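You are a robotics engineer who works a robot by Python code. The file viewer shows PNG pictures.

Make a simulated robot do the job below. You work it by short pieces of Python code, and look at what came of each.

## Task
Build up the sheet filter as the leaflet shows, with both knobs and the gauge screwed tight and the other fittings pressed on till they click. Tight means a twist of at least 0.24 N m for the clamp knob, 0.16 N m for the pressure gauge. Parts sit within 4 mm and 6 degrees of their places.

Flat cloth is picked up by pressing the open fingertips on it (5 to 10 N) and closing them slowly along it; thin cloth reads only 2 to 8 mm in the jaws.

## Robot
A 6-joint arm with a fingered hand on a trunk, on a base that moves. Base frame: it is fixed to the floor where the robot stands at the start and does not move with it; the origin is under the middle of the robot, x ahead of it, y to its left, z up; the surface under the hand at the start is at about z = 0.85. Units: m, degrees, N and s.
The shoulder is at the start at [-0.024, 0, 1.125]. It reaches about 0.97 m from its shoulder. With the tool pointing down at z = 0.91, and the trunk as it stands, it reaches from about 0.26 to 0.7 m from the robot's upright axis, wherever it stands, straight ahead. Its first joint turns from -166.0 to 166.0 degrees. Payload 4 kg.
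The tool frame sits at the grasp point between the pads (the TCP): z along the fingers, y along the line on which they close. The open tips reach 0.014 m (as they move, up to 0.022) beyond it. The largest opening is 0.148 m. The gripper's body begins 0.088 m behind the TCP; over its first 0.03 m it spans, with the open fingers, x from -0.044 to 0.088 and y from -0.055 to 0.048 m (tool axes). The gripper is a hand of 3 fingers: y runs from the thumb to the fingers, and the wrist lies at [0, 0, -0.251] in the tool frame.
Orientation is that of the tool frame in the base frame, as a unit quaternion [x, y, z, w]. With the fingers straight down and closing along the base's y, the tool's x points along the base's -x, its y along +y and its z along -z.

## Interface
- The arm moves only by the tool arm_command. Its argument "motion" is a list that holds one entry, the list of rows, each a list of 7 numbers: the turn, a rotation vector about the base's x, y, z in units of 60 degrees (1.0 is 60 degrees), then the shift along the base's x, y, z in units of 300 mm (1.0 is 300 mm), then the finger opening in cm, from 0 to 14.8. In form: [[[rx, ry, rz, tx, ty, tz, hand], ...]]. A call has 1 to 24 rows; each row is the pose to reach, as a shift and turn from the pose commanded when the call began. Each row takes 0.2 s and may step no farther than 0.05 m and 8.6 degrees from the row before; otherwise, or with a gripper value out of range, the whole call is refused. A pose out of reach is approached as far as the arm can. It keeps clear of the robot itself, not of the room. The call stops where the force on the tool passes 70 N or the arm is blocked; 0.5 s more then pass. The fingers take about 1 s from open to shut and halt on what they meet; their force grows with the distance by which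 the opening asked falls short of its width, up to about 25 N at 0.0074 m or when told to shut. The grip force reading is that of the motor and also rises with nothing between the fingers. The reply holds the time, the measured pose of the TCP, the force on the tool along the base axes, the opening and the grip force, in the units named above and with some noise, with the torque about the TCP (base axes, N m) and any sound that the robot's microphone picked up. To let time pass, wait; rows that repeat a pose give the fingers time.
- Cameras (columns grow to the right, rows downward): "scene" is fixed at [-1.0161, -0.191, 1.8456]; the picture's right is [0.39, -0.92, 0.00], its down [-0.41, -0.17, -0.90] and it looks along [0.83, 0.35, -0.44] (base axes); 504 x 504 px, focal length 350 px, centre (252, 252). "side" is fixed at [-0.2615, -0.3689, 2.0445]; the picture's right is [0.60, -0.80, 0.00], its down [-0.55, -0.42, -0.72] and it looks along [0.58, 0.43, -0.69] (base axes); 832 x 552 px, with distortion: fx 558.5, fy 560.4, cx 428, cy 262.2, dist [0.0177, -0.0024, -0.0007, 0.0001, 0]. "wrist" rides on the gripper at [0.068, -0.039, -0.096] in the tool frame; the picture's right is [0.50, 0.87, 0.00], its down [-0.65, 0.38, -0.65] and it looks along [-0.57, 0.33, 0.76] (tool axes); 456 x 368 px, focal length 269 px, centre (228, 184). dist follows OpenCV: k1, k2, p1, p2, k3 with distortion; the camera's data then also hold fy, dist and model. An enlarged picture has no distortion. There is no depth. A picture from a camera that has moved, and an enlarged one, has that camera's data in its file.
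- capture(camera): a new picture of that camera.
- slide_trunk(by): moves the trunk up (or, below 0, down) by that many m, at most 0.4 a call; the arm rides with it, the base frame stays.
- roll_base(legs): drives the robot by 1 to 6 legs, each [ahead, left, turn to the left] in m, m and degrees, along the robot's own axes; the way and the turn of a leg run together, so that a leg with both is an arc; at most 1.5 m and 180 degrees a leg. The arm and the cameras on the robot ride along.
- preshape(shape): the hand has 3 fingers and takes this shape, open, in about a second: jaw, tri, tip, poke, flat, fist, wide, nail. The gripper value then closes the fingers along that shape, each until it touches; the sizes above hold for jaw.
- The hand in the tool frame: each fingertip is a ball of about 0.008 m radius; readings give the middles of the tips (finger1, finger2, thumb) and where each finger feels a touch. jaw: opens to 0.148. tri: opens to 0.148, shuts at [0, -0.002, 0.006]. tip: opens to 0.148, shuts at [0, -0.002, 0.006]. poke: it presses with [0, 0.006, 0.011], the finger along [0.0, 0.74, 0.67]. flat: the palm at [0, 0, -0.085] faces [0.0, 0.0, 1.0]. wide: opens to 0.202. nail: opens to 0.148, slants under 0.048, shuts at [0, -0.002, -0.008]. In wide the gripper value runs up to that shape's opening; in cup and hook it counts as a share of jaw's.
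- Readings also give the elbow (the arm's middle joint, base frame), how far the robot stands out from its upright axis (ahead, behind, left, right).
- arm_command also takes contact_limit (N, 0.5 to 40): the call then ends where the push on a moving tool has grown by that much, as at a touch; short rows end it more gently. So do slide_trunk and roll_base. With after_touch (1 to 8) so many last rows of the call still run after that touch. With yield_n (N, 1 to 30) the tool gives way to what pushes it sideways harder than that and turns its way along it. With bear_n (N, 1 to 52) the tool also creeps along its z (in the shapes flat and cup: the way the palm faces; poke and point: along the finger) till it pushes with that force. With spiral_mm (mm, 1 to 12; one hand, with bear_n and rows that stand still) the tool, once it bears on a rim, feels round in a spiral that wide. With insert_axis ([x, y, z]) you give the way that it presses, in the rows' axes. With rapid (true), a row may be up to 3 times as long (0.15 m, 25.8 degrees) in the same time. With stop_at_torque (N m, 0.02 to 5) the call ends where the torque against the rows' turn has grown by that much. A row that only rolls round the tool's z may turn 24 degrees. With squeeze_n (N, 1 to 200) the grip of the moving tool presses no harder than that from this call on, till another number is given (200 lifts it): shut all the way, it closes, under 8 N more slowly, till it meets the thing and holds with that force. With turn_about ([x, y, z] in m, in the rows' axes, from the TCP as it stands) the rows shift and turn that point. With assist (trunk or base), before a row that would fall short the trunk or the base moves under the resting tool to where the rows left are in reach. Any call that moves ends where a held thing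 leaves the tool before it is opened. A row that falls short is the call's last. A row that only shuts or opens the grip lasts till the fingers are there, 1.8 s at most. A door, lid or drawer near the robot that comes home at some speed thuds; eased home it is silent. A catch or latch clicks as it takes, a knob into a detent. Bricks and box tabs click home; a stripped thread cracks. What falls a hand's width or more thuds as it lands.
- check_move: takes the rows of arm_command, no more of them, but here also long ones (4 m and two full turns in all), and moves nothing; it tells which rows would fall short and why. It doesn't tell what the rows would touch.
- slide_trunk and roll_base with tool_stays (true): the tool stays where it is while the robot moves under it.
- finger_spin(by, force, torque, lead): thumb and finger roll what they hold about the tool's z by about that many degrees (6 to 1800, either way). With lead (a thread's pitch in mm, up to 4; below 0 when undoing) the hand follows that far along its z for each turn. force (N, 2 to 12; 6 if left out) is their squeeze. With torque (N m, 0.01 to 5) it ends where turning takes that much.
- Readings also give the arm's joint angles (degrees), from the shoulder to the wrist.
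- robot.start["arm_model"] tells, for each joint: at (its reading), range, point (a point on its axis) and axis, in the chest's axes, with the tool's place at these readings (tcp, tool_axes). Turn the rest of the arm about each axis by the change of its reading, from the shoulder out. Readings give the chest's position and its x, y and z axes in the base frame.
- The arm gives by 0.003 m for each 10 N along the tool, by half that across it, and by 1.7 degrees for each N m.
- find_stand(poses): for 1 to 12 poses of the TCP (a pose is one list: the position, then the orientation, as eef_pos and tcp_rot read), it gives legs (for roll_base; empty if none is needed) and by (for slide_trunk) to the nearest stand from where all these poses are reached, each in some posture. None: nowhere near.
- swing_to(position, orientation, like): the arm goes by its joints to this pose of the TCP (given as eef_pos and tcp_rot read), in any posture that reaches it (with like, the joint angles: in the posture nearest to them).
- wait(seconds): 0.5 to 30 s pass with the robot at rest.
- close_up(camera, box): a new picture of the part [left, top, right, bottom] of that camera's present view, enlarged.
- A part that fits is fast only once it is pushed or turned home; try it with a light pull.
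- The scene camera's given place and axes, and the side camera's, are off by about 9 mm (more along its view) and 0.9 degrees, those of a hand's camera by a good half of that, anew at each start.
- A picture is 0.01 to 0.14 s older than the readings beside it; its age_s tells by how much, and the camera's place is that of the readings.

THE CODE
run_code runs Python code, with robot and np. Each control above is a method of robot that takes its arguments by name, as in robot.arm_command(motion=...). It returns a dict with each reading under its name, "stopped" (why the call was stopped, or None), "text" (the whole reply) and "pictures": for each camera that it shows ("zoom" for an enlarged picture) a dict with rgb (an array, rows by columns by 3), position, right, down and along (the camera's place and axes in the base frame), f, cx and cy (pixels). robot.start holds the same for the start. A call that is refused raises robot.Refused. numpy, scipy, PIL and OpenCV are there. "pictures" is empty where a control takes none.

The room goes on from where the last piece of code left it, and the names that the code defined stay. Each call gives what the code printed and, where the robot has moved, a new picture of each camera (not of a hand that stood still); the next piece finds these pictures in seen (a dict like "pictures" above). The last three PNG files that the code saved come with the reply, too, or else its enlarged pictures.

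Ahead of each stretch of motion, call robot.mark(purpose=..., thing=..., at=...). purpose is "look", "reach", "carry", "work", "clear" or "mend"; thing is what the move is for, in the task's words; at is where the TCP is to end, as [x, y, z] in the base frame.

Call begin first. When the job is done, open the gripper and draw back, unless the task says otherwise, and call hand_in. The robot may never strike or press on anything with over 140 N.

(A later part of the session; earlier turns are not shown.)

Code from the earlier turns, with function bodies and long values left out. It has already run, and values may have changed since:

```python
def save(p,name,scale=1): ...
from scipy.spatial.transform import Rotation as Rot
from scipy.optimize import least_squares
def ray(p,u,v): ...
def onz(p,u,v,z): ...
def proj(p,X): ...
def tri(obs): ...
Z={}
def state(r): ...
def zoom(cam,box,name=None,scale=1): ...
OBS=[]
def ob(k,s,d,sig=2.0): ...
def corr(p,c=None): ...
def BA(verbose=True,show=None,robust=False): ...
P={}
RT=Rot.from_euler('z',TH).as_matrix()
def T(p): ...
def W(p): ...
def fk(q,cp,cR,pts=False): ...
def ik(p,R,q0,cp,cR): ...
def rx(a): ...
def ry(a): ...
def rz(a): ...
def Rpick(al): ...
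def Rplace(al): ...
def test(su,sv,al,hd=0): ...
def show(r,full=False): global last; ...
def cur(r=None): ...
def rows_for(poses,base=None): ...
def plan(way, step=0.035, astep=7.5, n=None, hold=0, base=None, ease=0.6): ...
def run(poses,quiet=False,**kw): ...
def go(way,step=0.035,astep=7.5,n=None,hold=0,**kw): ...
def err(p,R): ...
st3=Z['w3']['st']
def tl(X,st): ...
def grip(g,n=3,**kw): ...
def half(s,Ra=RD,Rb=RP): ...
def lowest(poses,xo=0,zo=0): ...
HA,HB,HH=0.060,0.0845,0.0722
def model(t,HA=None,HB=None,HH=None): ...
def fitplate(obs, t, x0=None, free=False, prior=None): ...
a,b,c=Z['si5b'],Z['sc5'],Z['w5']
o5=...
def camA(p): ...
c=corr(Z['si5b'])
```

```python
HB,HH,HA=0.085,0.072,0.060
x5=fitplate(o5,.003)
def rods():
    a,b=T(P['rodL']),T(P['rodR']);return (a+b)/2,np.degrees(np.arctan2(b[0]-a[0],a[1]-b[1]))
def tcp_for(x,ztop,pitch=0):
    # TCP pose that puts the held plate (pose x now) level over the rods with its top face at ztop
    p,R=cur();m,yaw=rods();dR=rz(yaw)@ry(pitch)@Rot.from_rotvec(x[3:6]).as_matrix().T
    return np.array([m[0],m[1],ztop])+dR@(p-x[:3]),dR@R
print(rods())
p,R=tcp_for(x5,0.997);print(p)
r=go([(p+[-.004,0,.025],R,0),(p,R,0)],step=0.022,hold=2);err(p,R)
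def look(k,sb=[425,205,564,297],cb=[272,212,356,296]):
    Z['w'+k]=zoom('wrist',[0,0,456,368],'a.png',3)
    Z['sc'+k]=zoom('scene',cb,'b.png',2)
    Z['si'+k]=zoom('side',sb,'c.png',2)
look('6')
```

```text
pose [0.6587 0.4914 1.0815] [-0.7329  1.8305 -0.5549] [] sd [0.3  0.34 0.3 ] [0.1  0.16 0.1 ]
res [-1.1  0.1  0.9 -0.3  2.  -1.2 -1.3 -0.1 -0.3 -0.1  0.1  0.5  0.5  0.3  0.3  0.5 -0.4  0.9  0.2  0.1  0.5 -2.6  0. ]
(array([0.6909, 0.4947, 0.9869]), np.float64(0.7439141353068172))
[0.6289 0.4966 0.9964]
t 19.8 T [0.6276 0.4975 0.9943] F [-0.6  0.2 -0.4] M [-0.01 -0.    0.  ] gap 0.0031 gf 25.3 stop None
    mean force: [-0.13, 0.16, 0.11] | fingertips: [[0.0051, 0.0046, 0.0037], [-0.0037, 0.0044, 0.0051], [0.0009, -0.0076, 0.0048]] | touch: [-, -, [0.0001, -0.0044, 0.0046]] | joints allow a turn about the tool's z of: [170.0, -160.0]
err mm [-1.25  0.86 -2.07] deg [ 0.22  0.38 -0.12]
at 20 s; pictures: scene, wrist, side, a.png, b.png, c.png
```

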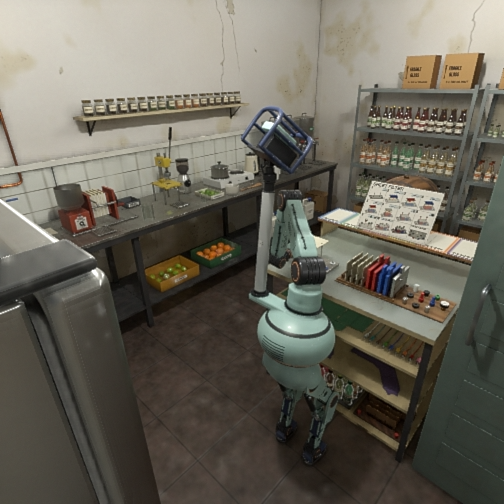

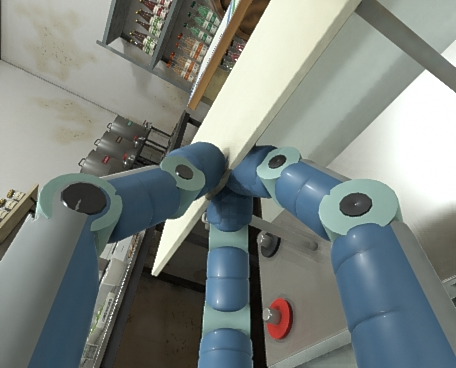

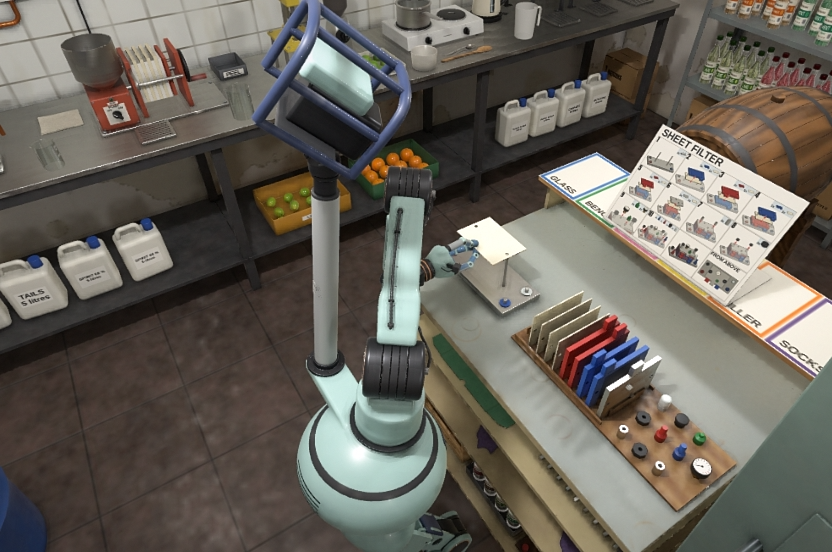

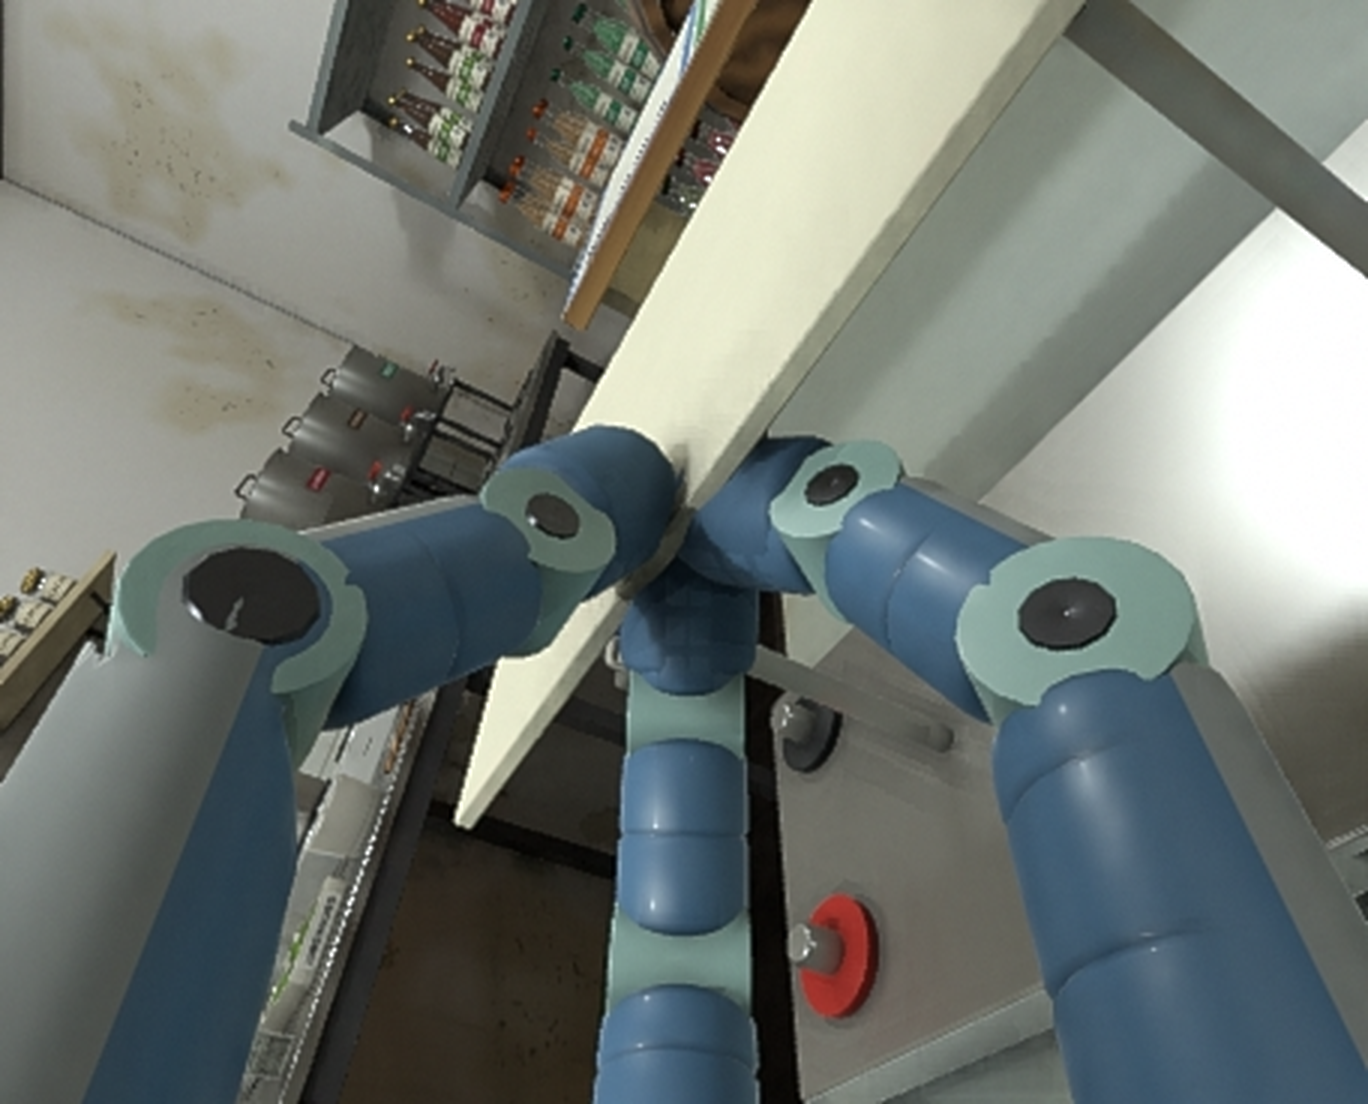

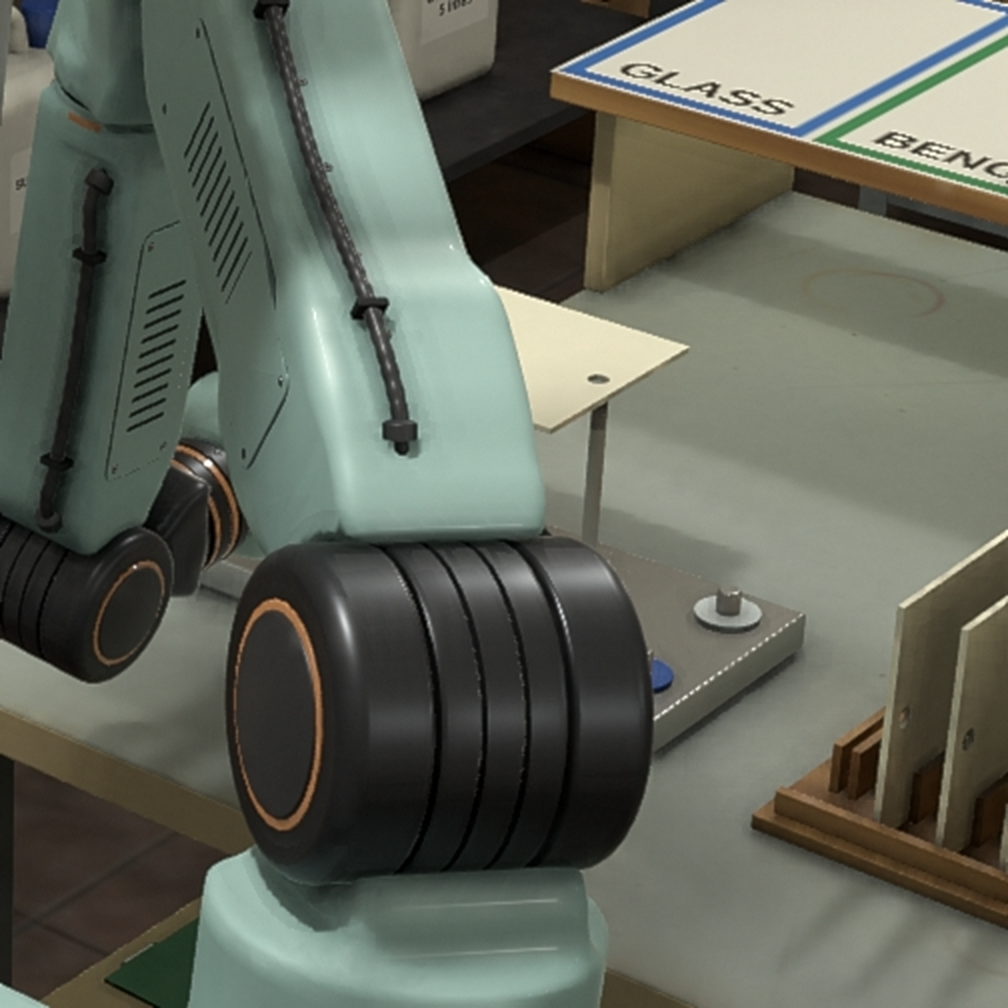

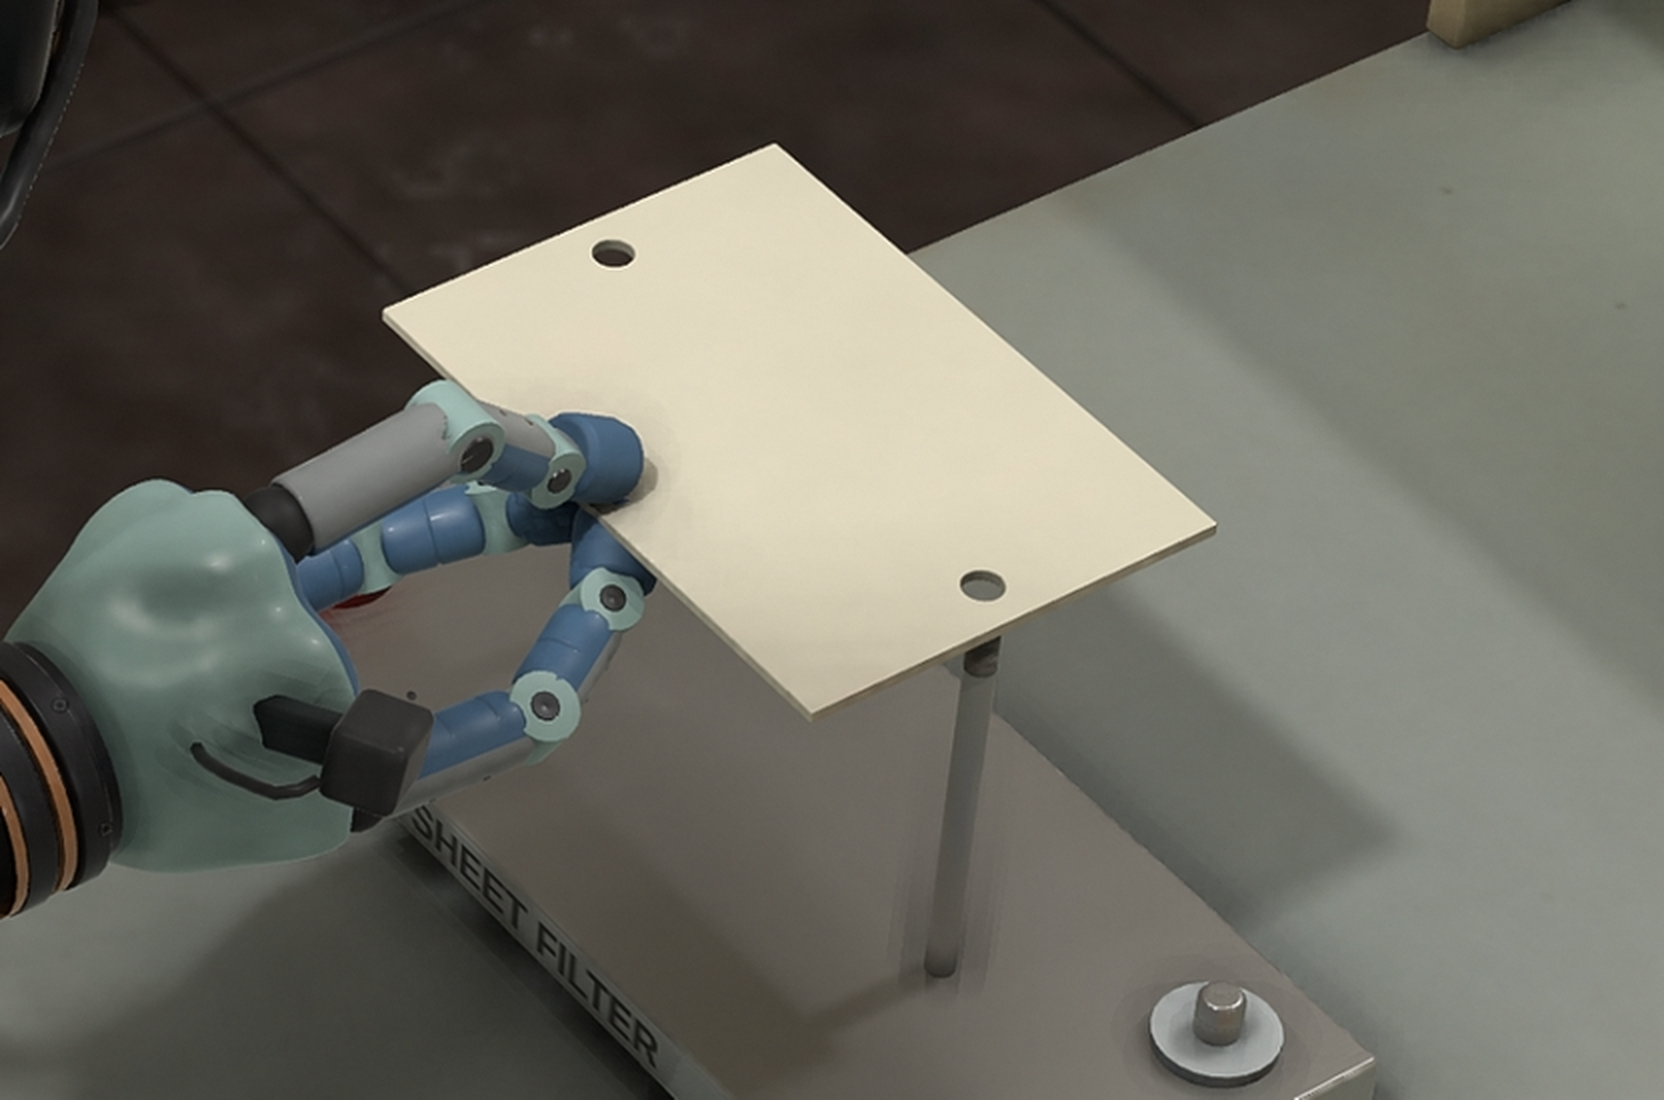

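```python
for k in ['w6']:
    p=Z[k];st=p['st'];print(k,st['R'].T@(p['position']-st['pos']),Rot.from_matrix(st['R'].T@camA(p)).as_rotvec(degrees=True),p['position'],p['age_s'])
for n,uv in dict(sred=(798,943),sblack=(781,715),footL=(938,739)).items(): print(n,proj(corr(Z['w6']),P[n])[0]*3,uv)
a,b,c=Z['si6'],Z['sc6'],Z['w6']
o6=[(a,2,'FL',382,311,1.5),(a,2,'BL',775,143,1.5),(a,2,'BR',1216,523,1.5),(a,2,'FR',812,713,1.5),(a,2,'hL',613,253.5,1),(a,2,'hR',982.5,585.5,1),
 (b,2,'BR',690,348,1.5),(b,2,'FR',551,428,1.5),(b,2,'hR',598,379,1),(c,3,'FL',455,822,3),(c,3,'FLb',468,829,3),(c,3,'FLb-FRb',1087,0,3),(c,3,'BL-BR',800,0,4),(c,3,'BL-BR',600,380,4)]
x6=fitplate(o6,.003)
def holes(x,t=0.003):
    M=model(t);R=Rot.from_rotvec(x[3:6]).as_matrix()
    for h,rd in(('hL','rodL'),('hR','rodR')): print(h,'minus rod, mm',np.round((x[:3]+R@M[h+'b']-T(P[rd]))*1000,1))
holes(x6)
print(proj(corr(a),P['rodR'])*2,proj(corr(a),P['rodL'])*2,proj(corr(b),P['rodR'])*2)
```

```text
w6 [ 0.0665 -0.0388 -0.096 ] [-36.958  -21.4338  57.2489] [0.6503 0.2095 1.0298] 0.135
sred [804.5548 940.145 ] (798, 943)
sblack [784.7996 715.1288] (781, 715)
footL [947.1752 734.0985] (938, 739)
pose [0.6894 0.495  0.9956] [-0.024   0.1076  0.5888] [] sd [0.29 0.31 0.3 ] [0.1  0.17 0.1 ]
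res [-1.  -0.7  0.1 -0.4  1.6  0.3 -0.9  0.9 -0.9 -0.3 -0.4  0.   0.3 -1.   0.3  0.   0.8 -0.1  0.6  0.1  1.3 -0.8  0.8 -2.2  0.1]
hL minus rod, mm [-1.4  0.1  5.6]
hR minus rod, mm [-1.7  0.6  5.7]
[[985.998  611.9769]] [[614.8578 278.7859]] [[600.6238 394.671 ]]
at 20 s; pictures: none, as the robot has not moved
```

```python
p,R=cur()
R2=rz(0.15)@R
r=go([(p+[.0015,-.0004,-.003],R2,0),(p+[.0015,-.0004,-.016],R2,0)],step=0.005,contact_limit=2.0)
Z['si7']=zoom('side',[425,205,564,297],'c.png',1.6)
```

```text
t 21.1 T [0.6304 0.4981 0.9798] F [-0.5 -0.7 -0.1] M [ 0.03  0.02 -0.02] gap 0.0031 gf 24.9 stop None
    fingertips: [[0.0051, 0.0046, 0.0037], [-0.0037, 0.0044, 0.0051], [0.0009, -0.0076, 0.0048]] | touch: [-, -, [-0.0011, -0.0048, 0.0055]] | joints allow a turn about the tool's z of: [170.0, -160.0]
at 21 s; pictures: scene, wrist, side, c.png
```

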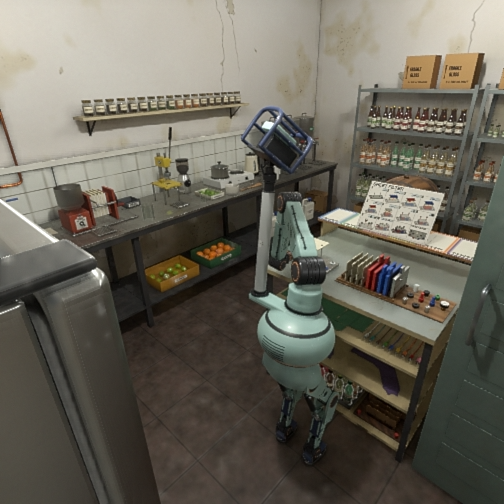

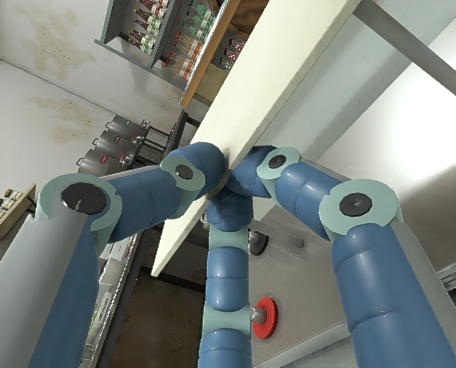

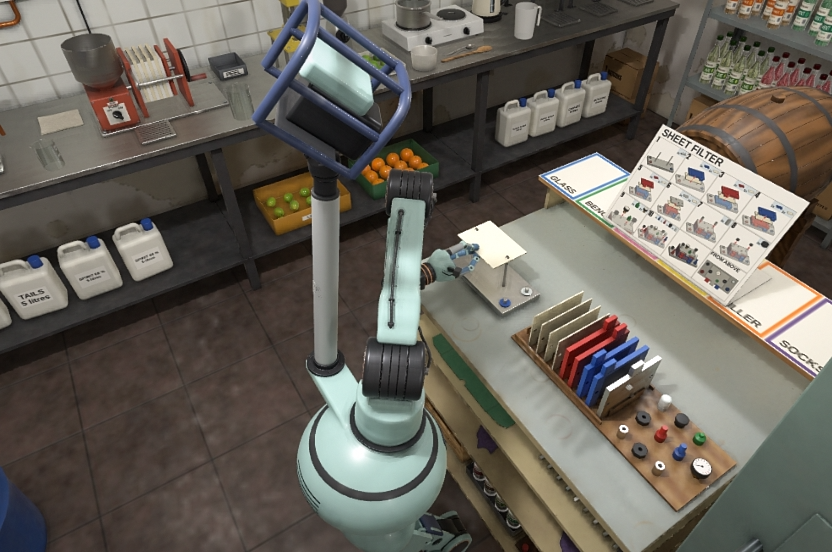

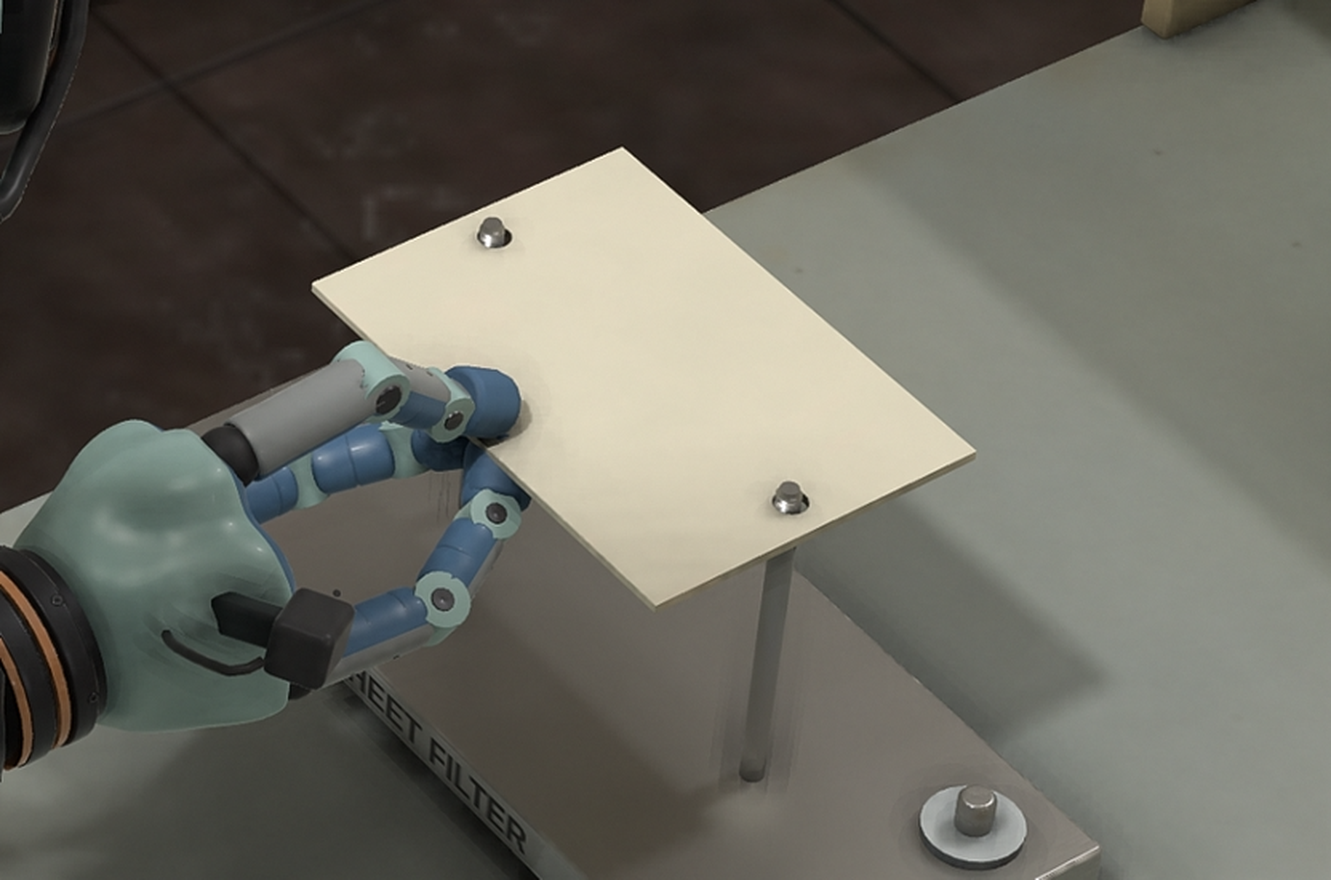

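```python
st6p=T(Z['w6']['st']['pos']);st6R=RT.T@Z['w6']['st']['R']
INH=st6R.T@(x6[:3]-st6p);print(INH)
def lower_way(ztop,pitch,dxy=(0,0),n=4):
    p,R=cur();c=p+R@INH;way=[]
    for s in np.linspace(0,1,n+1)[1:]:
        Rn=ry(pitch*s)@R;cn=np.array([c[0]+dxy[0]*min(1,3*s),c[1]+dxy[1]*min(1,3*s),c[2]+(ztop-c[2])*s]);way.append((cn-Rn@INH,Rn,0))
    return way
w=lower_way(0.869+0.003+0.0135,11.5,(-.0008,0));print(w[-1][0])
ps=plan(w,step=0.012)
print(robot.check_move(motion=[rows_for(ps)])['text'])
r=run(ps,contact_limit=3.0)
Z['si7']=zoom('side',[425,225,564,317],'c.png',1.6)
Z['sc7']=zoom('scene',[255,215,339,299],'b.png',2)
```

```text
[0.0036 0.0001 0.0617]
[0.6305 0.4981 0.8964]
every row is in reach
fingertips at the last pose, as now bent (base frame): [[0.767, 0.232, 0.89], [0.771, 0.241, 0.89], [0.772, 0.236, 0.903]]
t 24.0 T [0.6305 0.4948 0.9275] F [-0.1  1.4  0.1] M [ 0.    0.   -0.01] gap 0.0033 gf 24.8 stop stopped in row 6: the force on the tool changed by as much as was asked; the commanded pose now lies on the row's line, as far along as the tool got
    fingertips: [[0.0051, 0.0046, 0.0037], [-0.0037, 0.0044, 0.0051], [0.0009, -0.0076, 0.0048]] | touch: [-, -, [0.0, -0.0041, 0.0047]] | joints allow a turn about the tool's z of: [170.0, -170.0] | stopped in row 6: the force on the tool changed by as much as was asked; the commanded pose now lies on the row's line, as far along as the tool got
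at 24 s; pictures: scene, wrist, side, c.png, b.png
```

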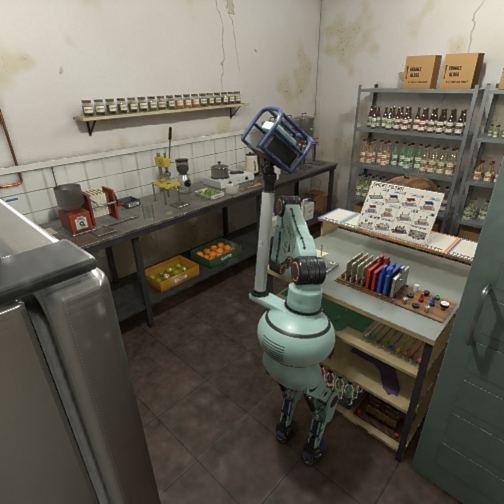

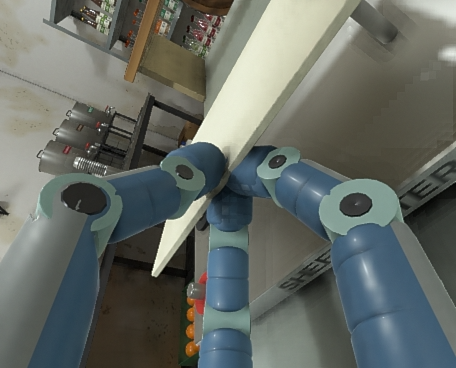

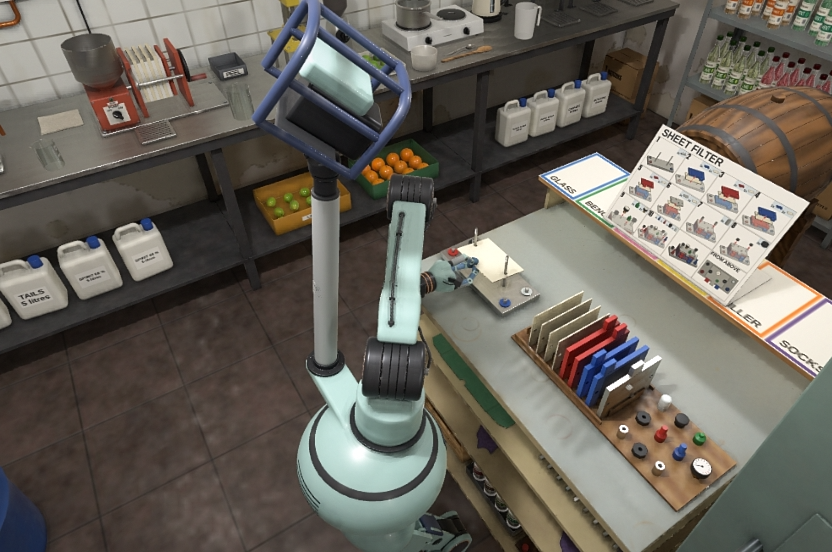

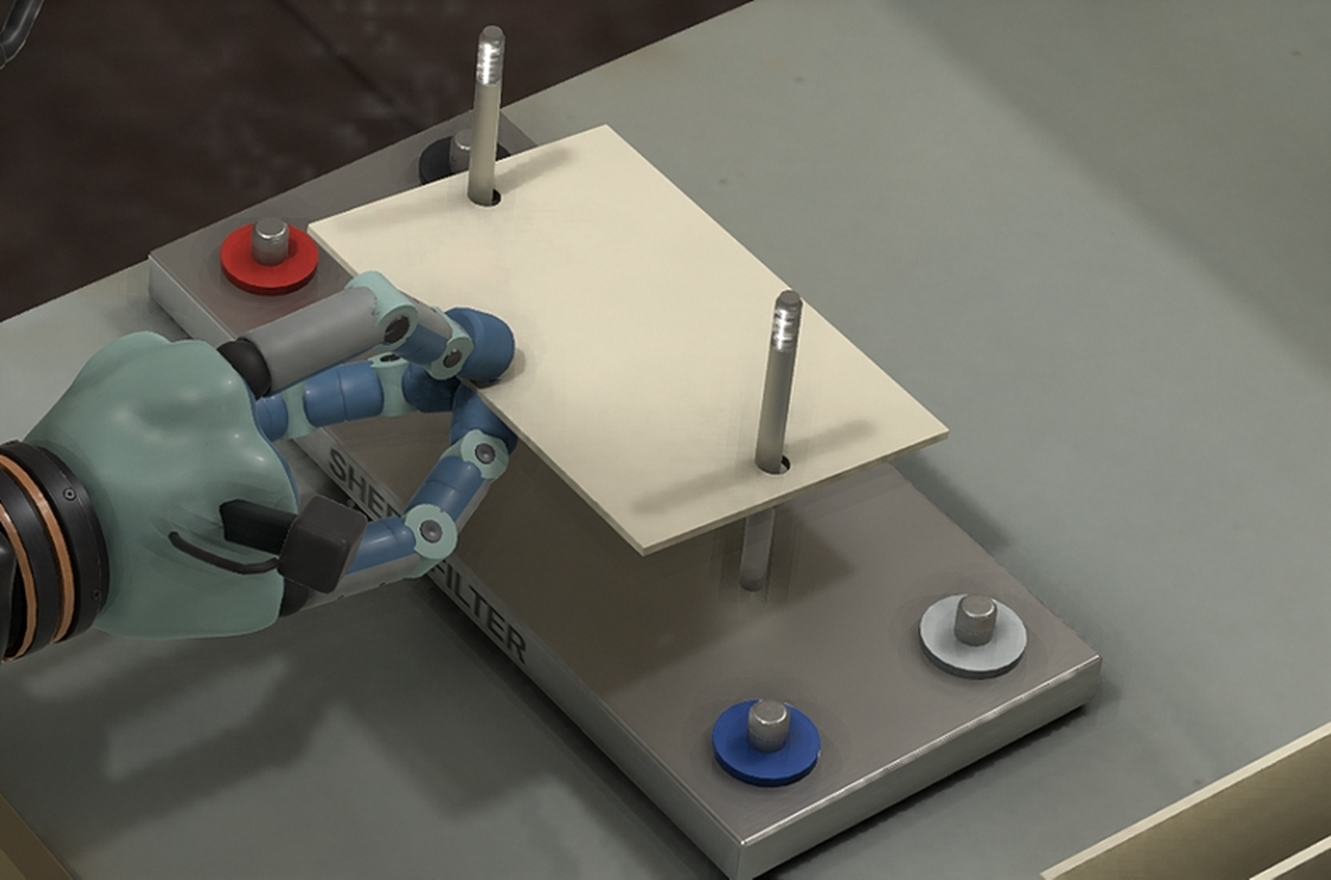

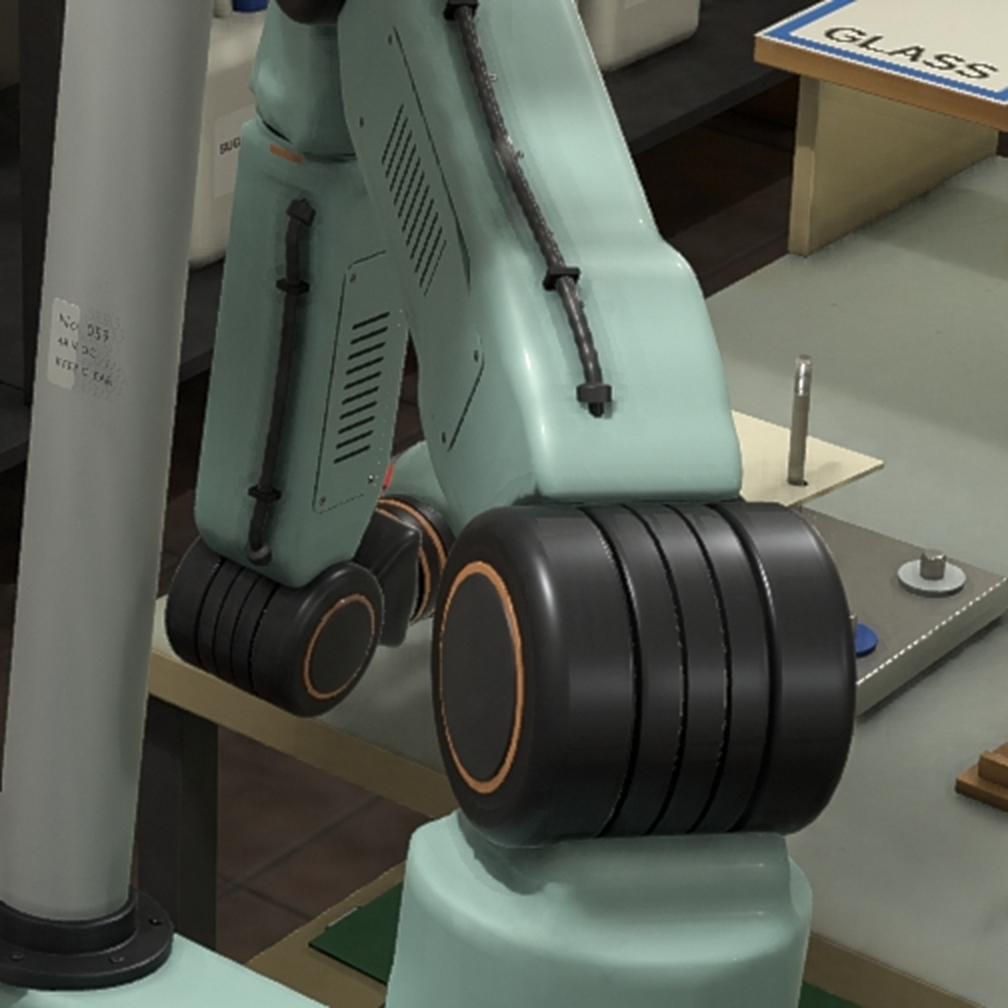

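```python
p,R=cur();pit=np.degrees(np.arcsin(-R[2,2]));print('tool pitch',pit, np.degrees(np.arcsin(-st6R[2,2])))
w=lower_way(0.869+0.003+0.0135,11.5-(pit-np.degrees(np.arcsin(-st6R[2,2]))),(-.0006,.0015),n=3);print(w[-1][0])
r=run(plan(w,step=0.01),contact_limit=4.0)
Z['si7']=zoom('side',[425,225,564,317],'c.png',1.6)
Z['w7']=zoom('wrist',[0,0,456,368],'a.png',2)
```

```text
tool pitch 5.671440704876305 -1.3678771756081287
[0.6306 0.4963 0.8965]
t 25.9 T [0.6297 0.4976 0.9027] F [-1.6 -2.3  0.3] M [ 0.03 -0.04 -0.02] gap 0.0034 gf 24.8 stop stopped in row 4: the force on the tool changed by as much as was asked; the commanded pose now lies on the row's line, as far along as the tool got
    fingertips: [[0.0051, 0.0046, 0.0037], [-0.0037, 0.0044, 0.0051], [0.0009, -0.0076, 0.0048]] | touch: [-, -, [0.0, -0.0026, 0.0045]] | joints allow a turn about the tool's z of: [170.0, -170.0] | stopped in row 4: the force on the tool changed by as much as was asked; the commanded pose now lies on the row's line, as far along as the tool got
at 26 s; pictures: scene, wrist, side, c.png, a.png
```

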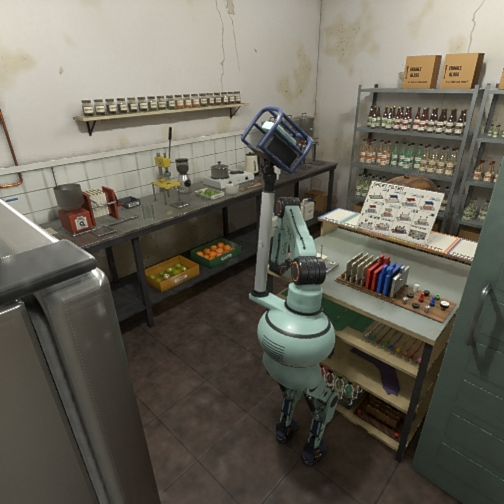

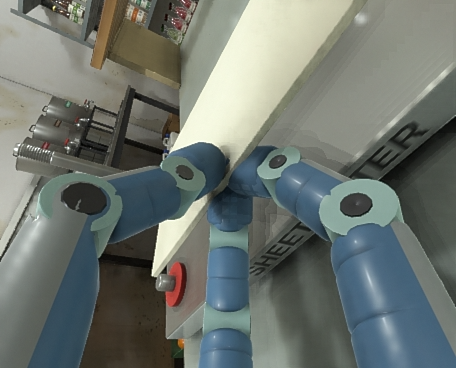

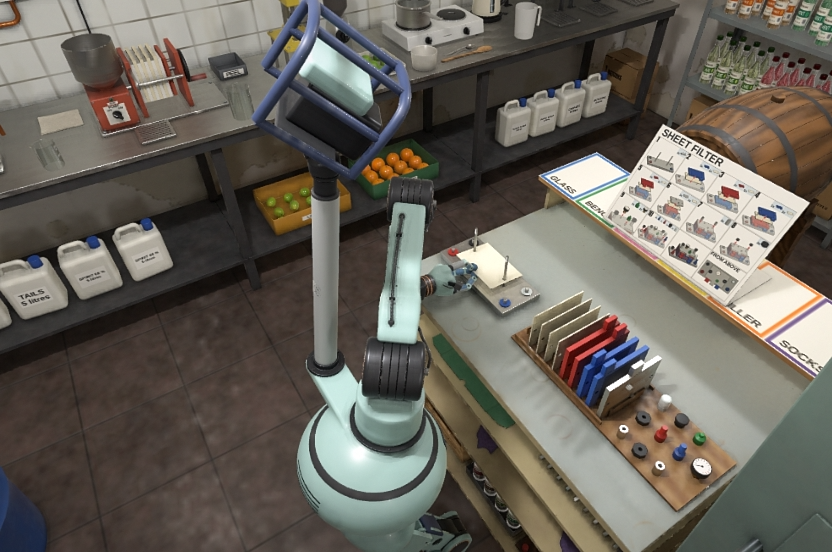

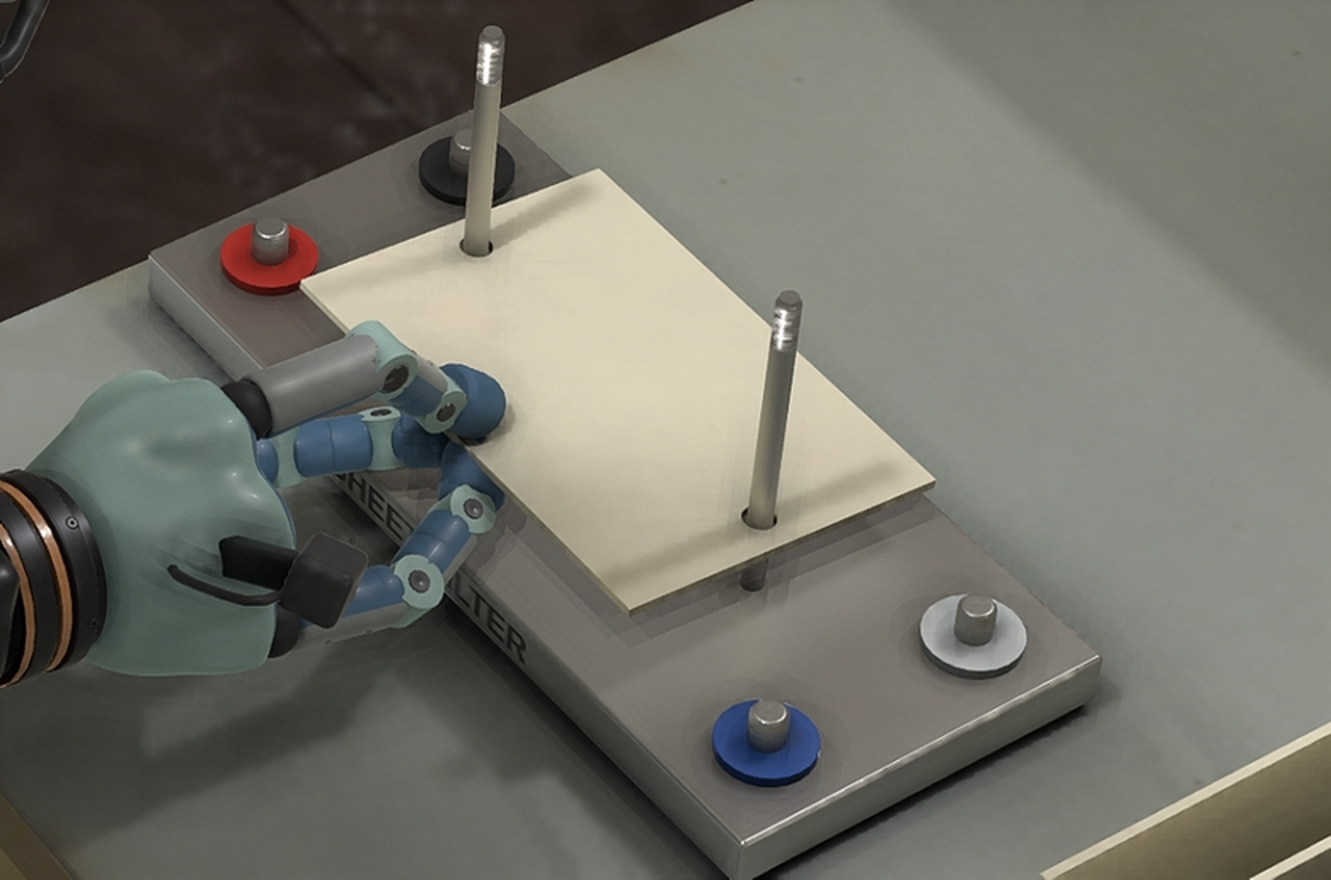

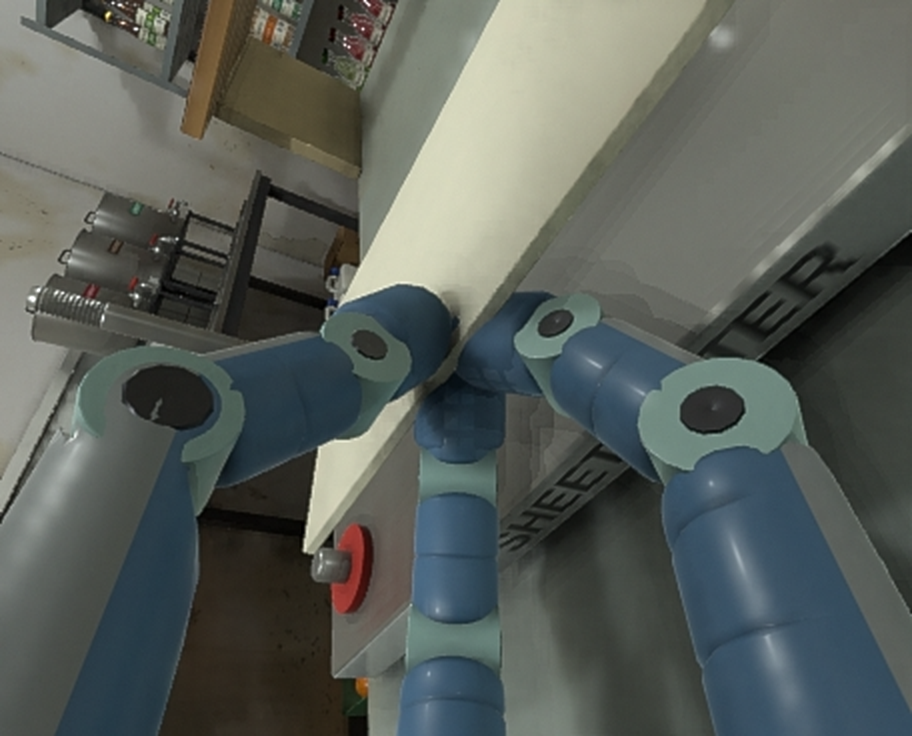

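```python
p,R=cur()
r=go([(p+[-.0003,-.0015,-.005],ry(1)@R,0)],step=0.005,contact_limit=6.0,quiet=True)
robot.mark(purpose='clear',thing='filter sheet',at=W([.59,.496,.905]).tolist())
r=grip(1.5,n=1)
p,R=cur()
r=go([(p+[-.02,0,0],R,1.7),(p+[-.04,0,.006],R,2.2)],step=0.012)
Z['si7']=zoom('side',[425,225,564,317],'c.png',1.6)
Z['w7']=zoom('wrist',[0,0,456,368],'a.png',3)
```

```text
t 26.7 T [0.6287 0.4977 0.8968] F [-0.9 -0.  -0.7] M [-0.03  0.02  0.04] gap 0.0033 gf 25.3 stop None
t 27.7 T [0.6287 0.4977 0.8971] F [-0.4  0.1 -0.1] M [-0.02  0.02  0.02] gap 0.0144 gf 0.0 stop None
    mean force: [-0.04, -0.13, -0.18] | fingertips: [[0.0087, 0.007, 0.0041], [-0.0085, 0.0084, 0.0047], [-0.0001, -0.0139, 0.0054]] | joints allow a turn about the tool's z of: [170.0, -170.0]
t 29.0 T [0.5892 0.4968 0.902 ] F [-0.4  0.   0. ] M [-0.   -0.02  0.01] gap 0.0216 gf 0.0 stop None
    fingertips: [[0.0162, 0.009, 0.0055], [-0.015, 0.0093, 0.0056], [-0.0004, -0.0189, 0.0052]] | joints allow a turn about the tool's z of: [170.0, -170.0]
at 29 s; pictures: scene, wrist, side, c.png, a.png
```

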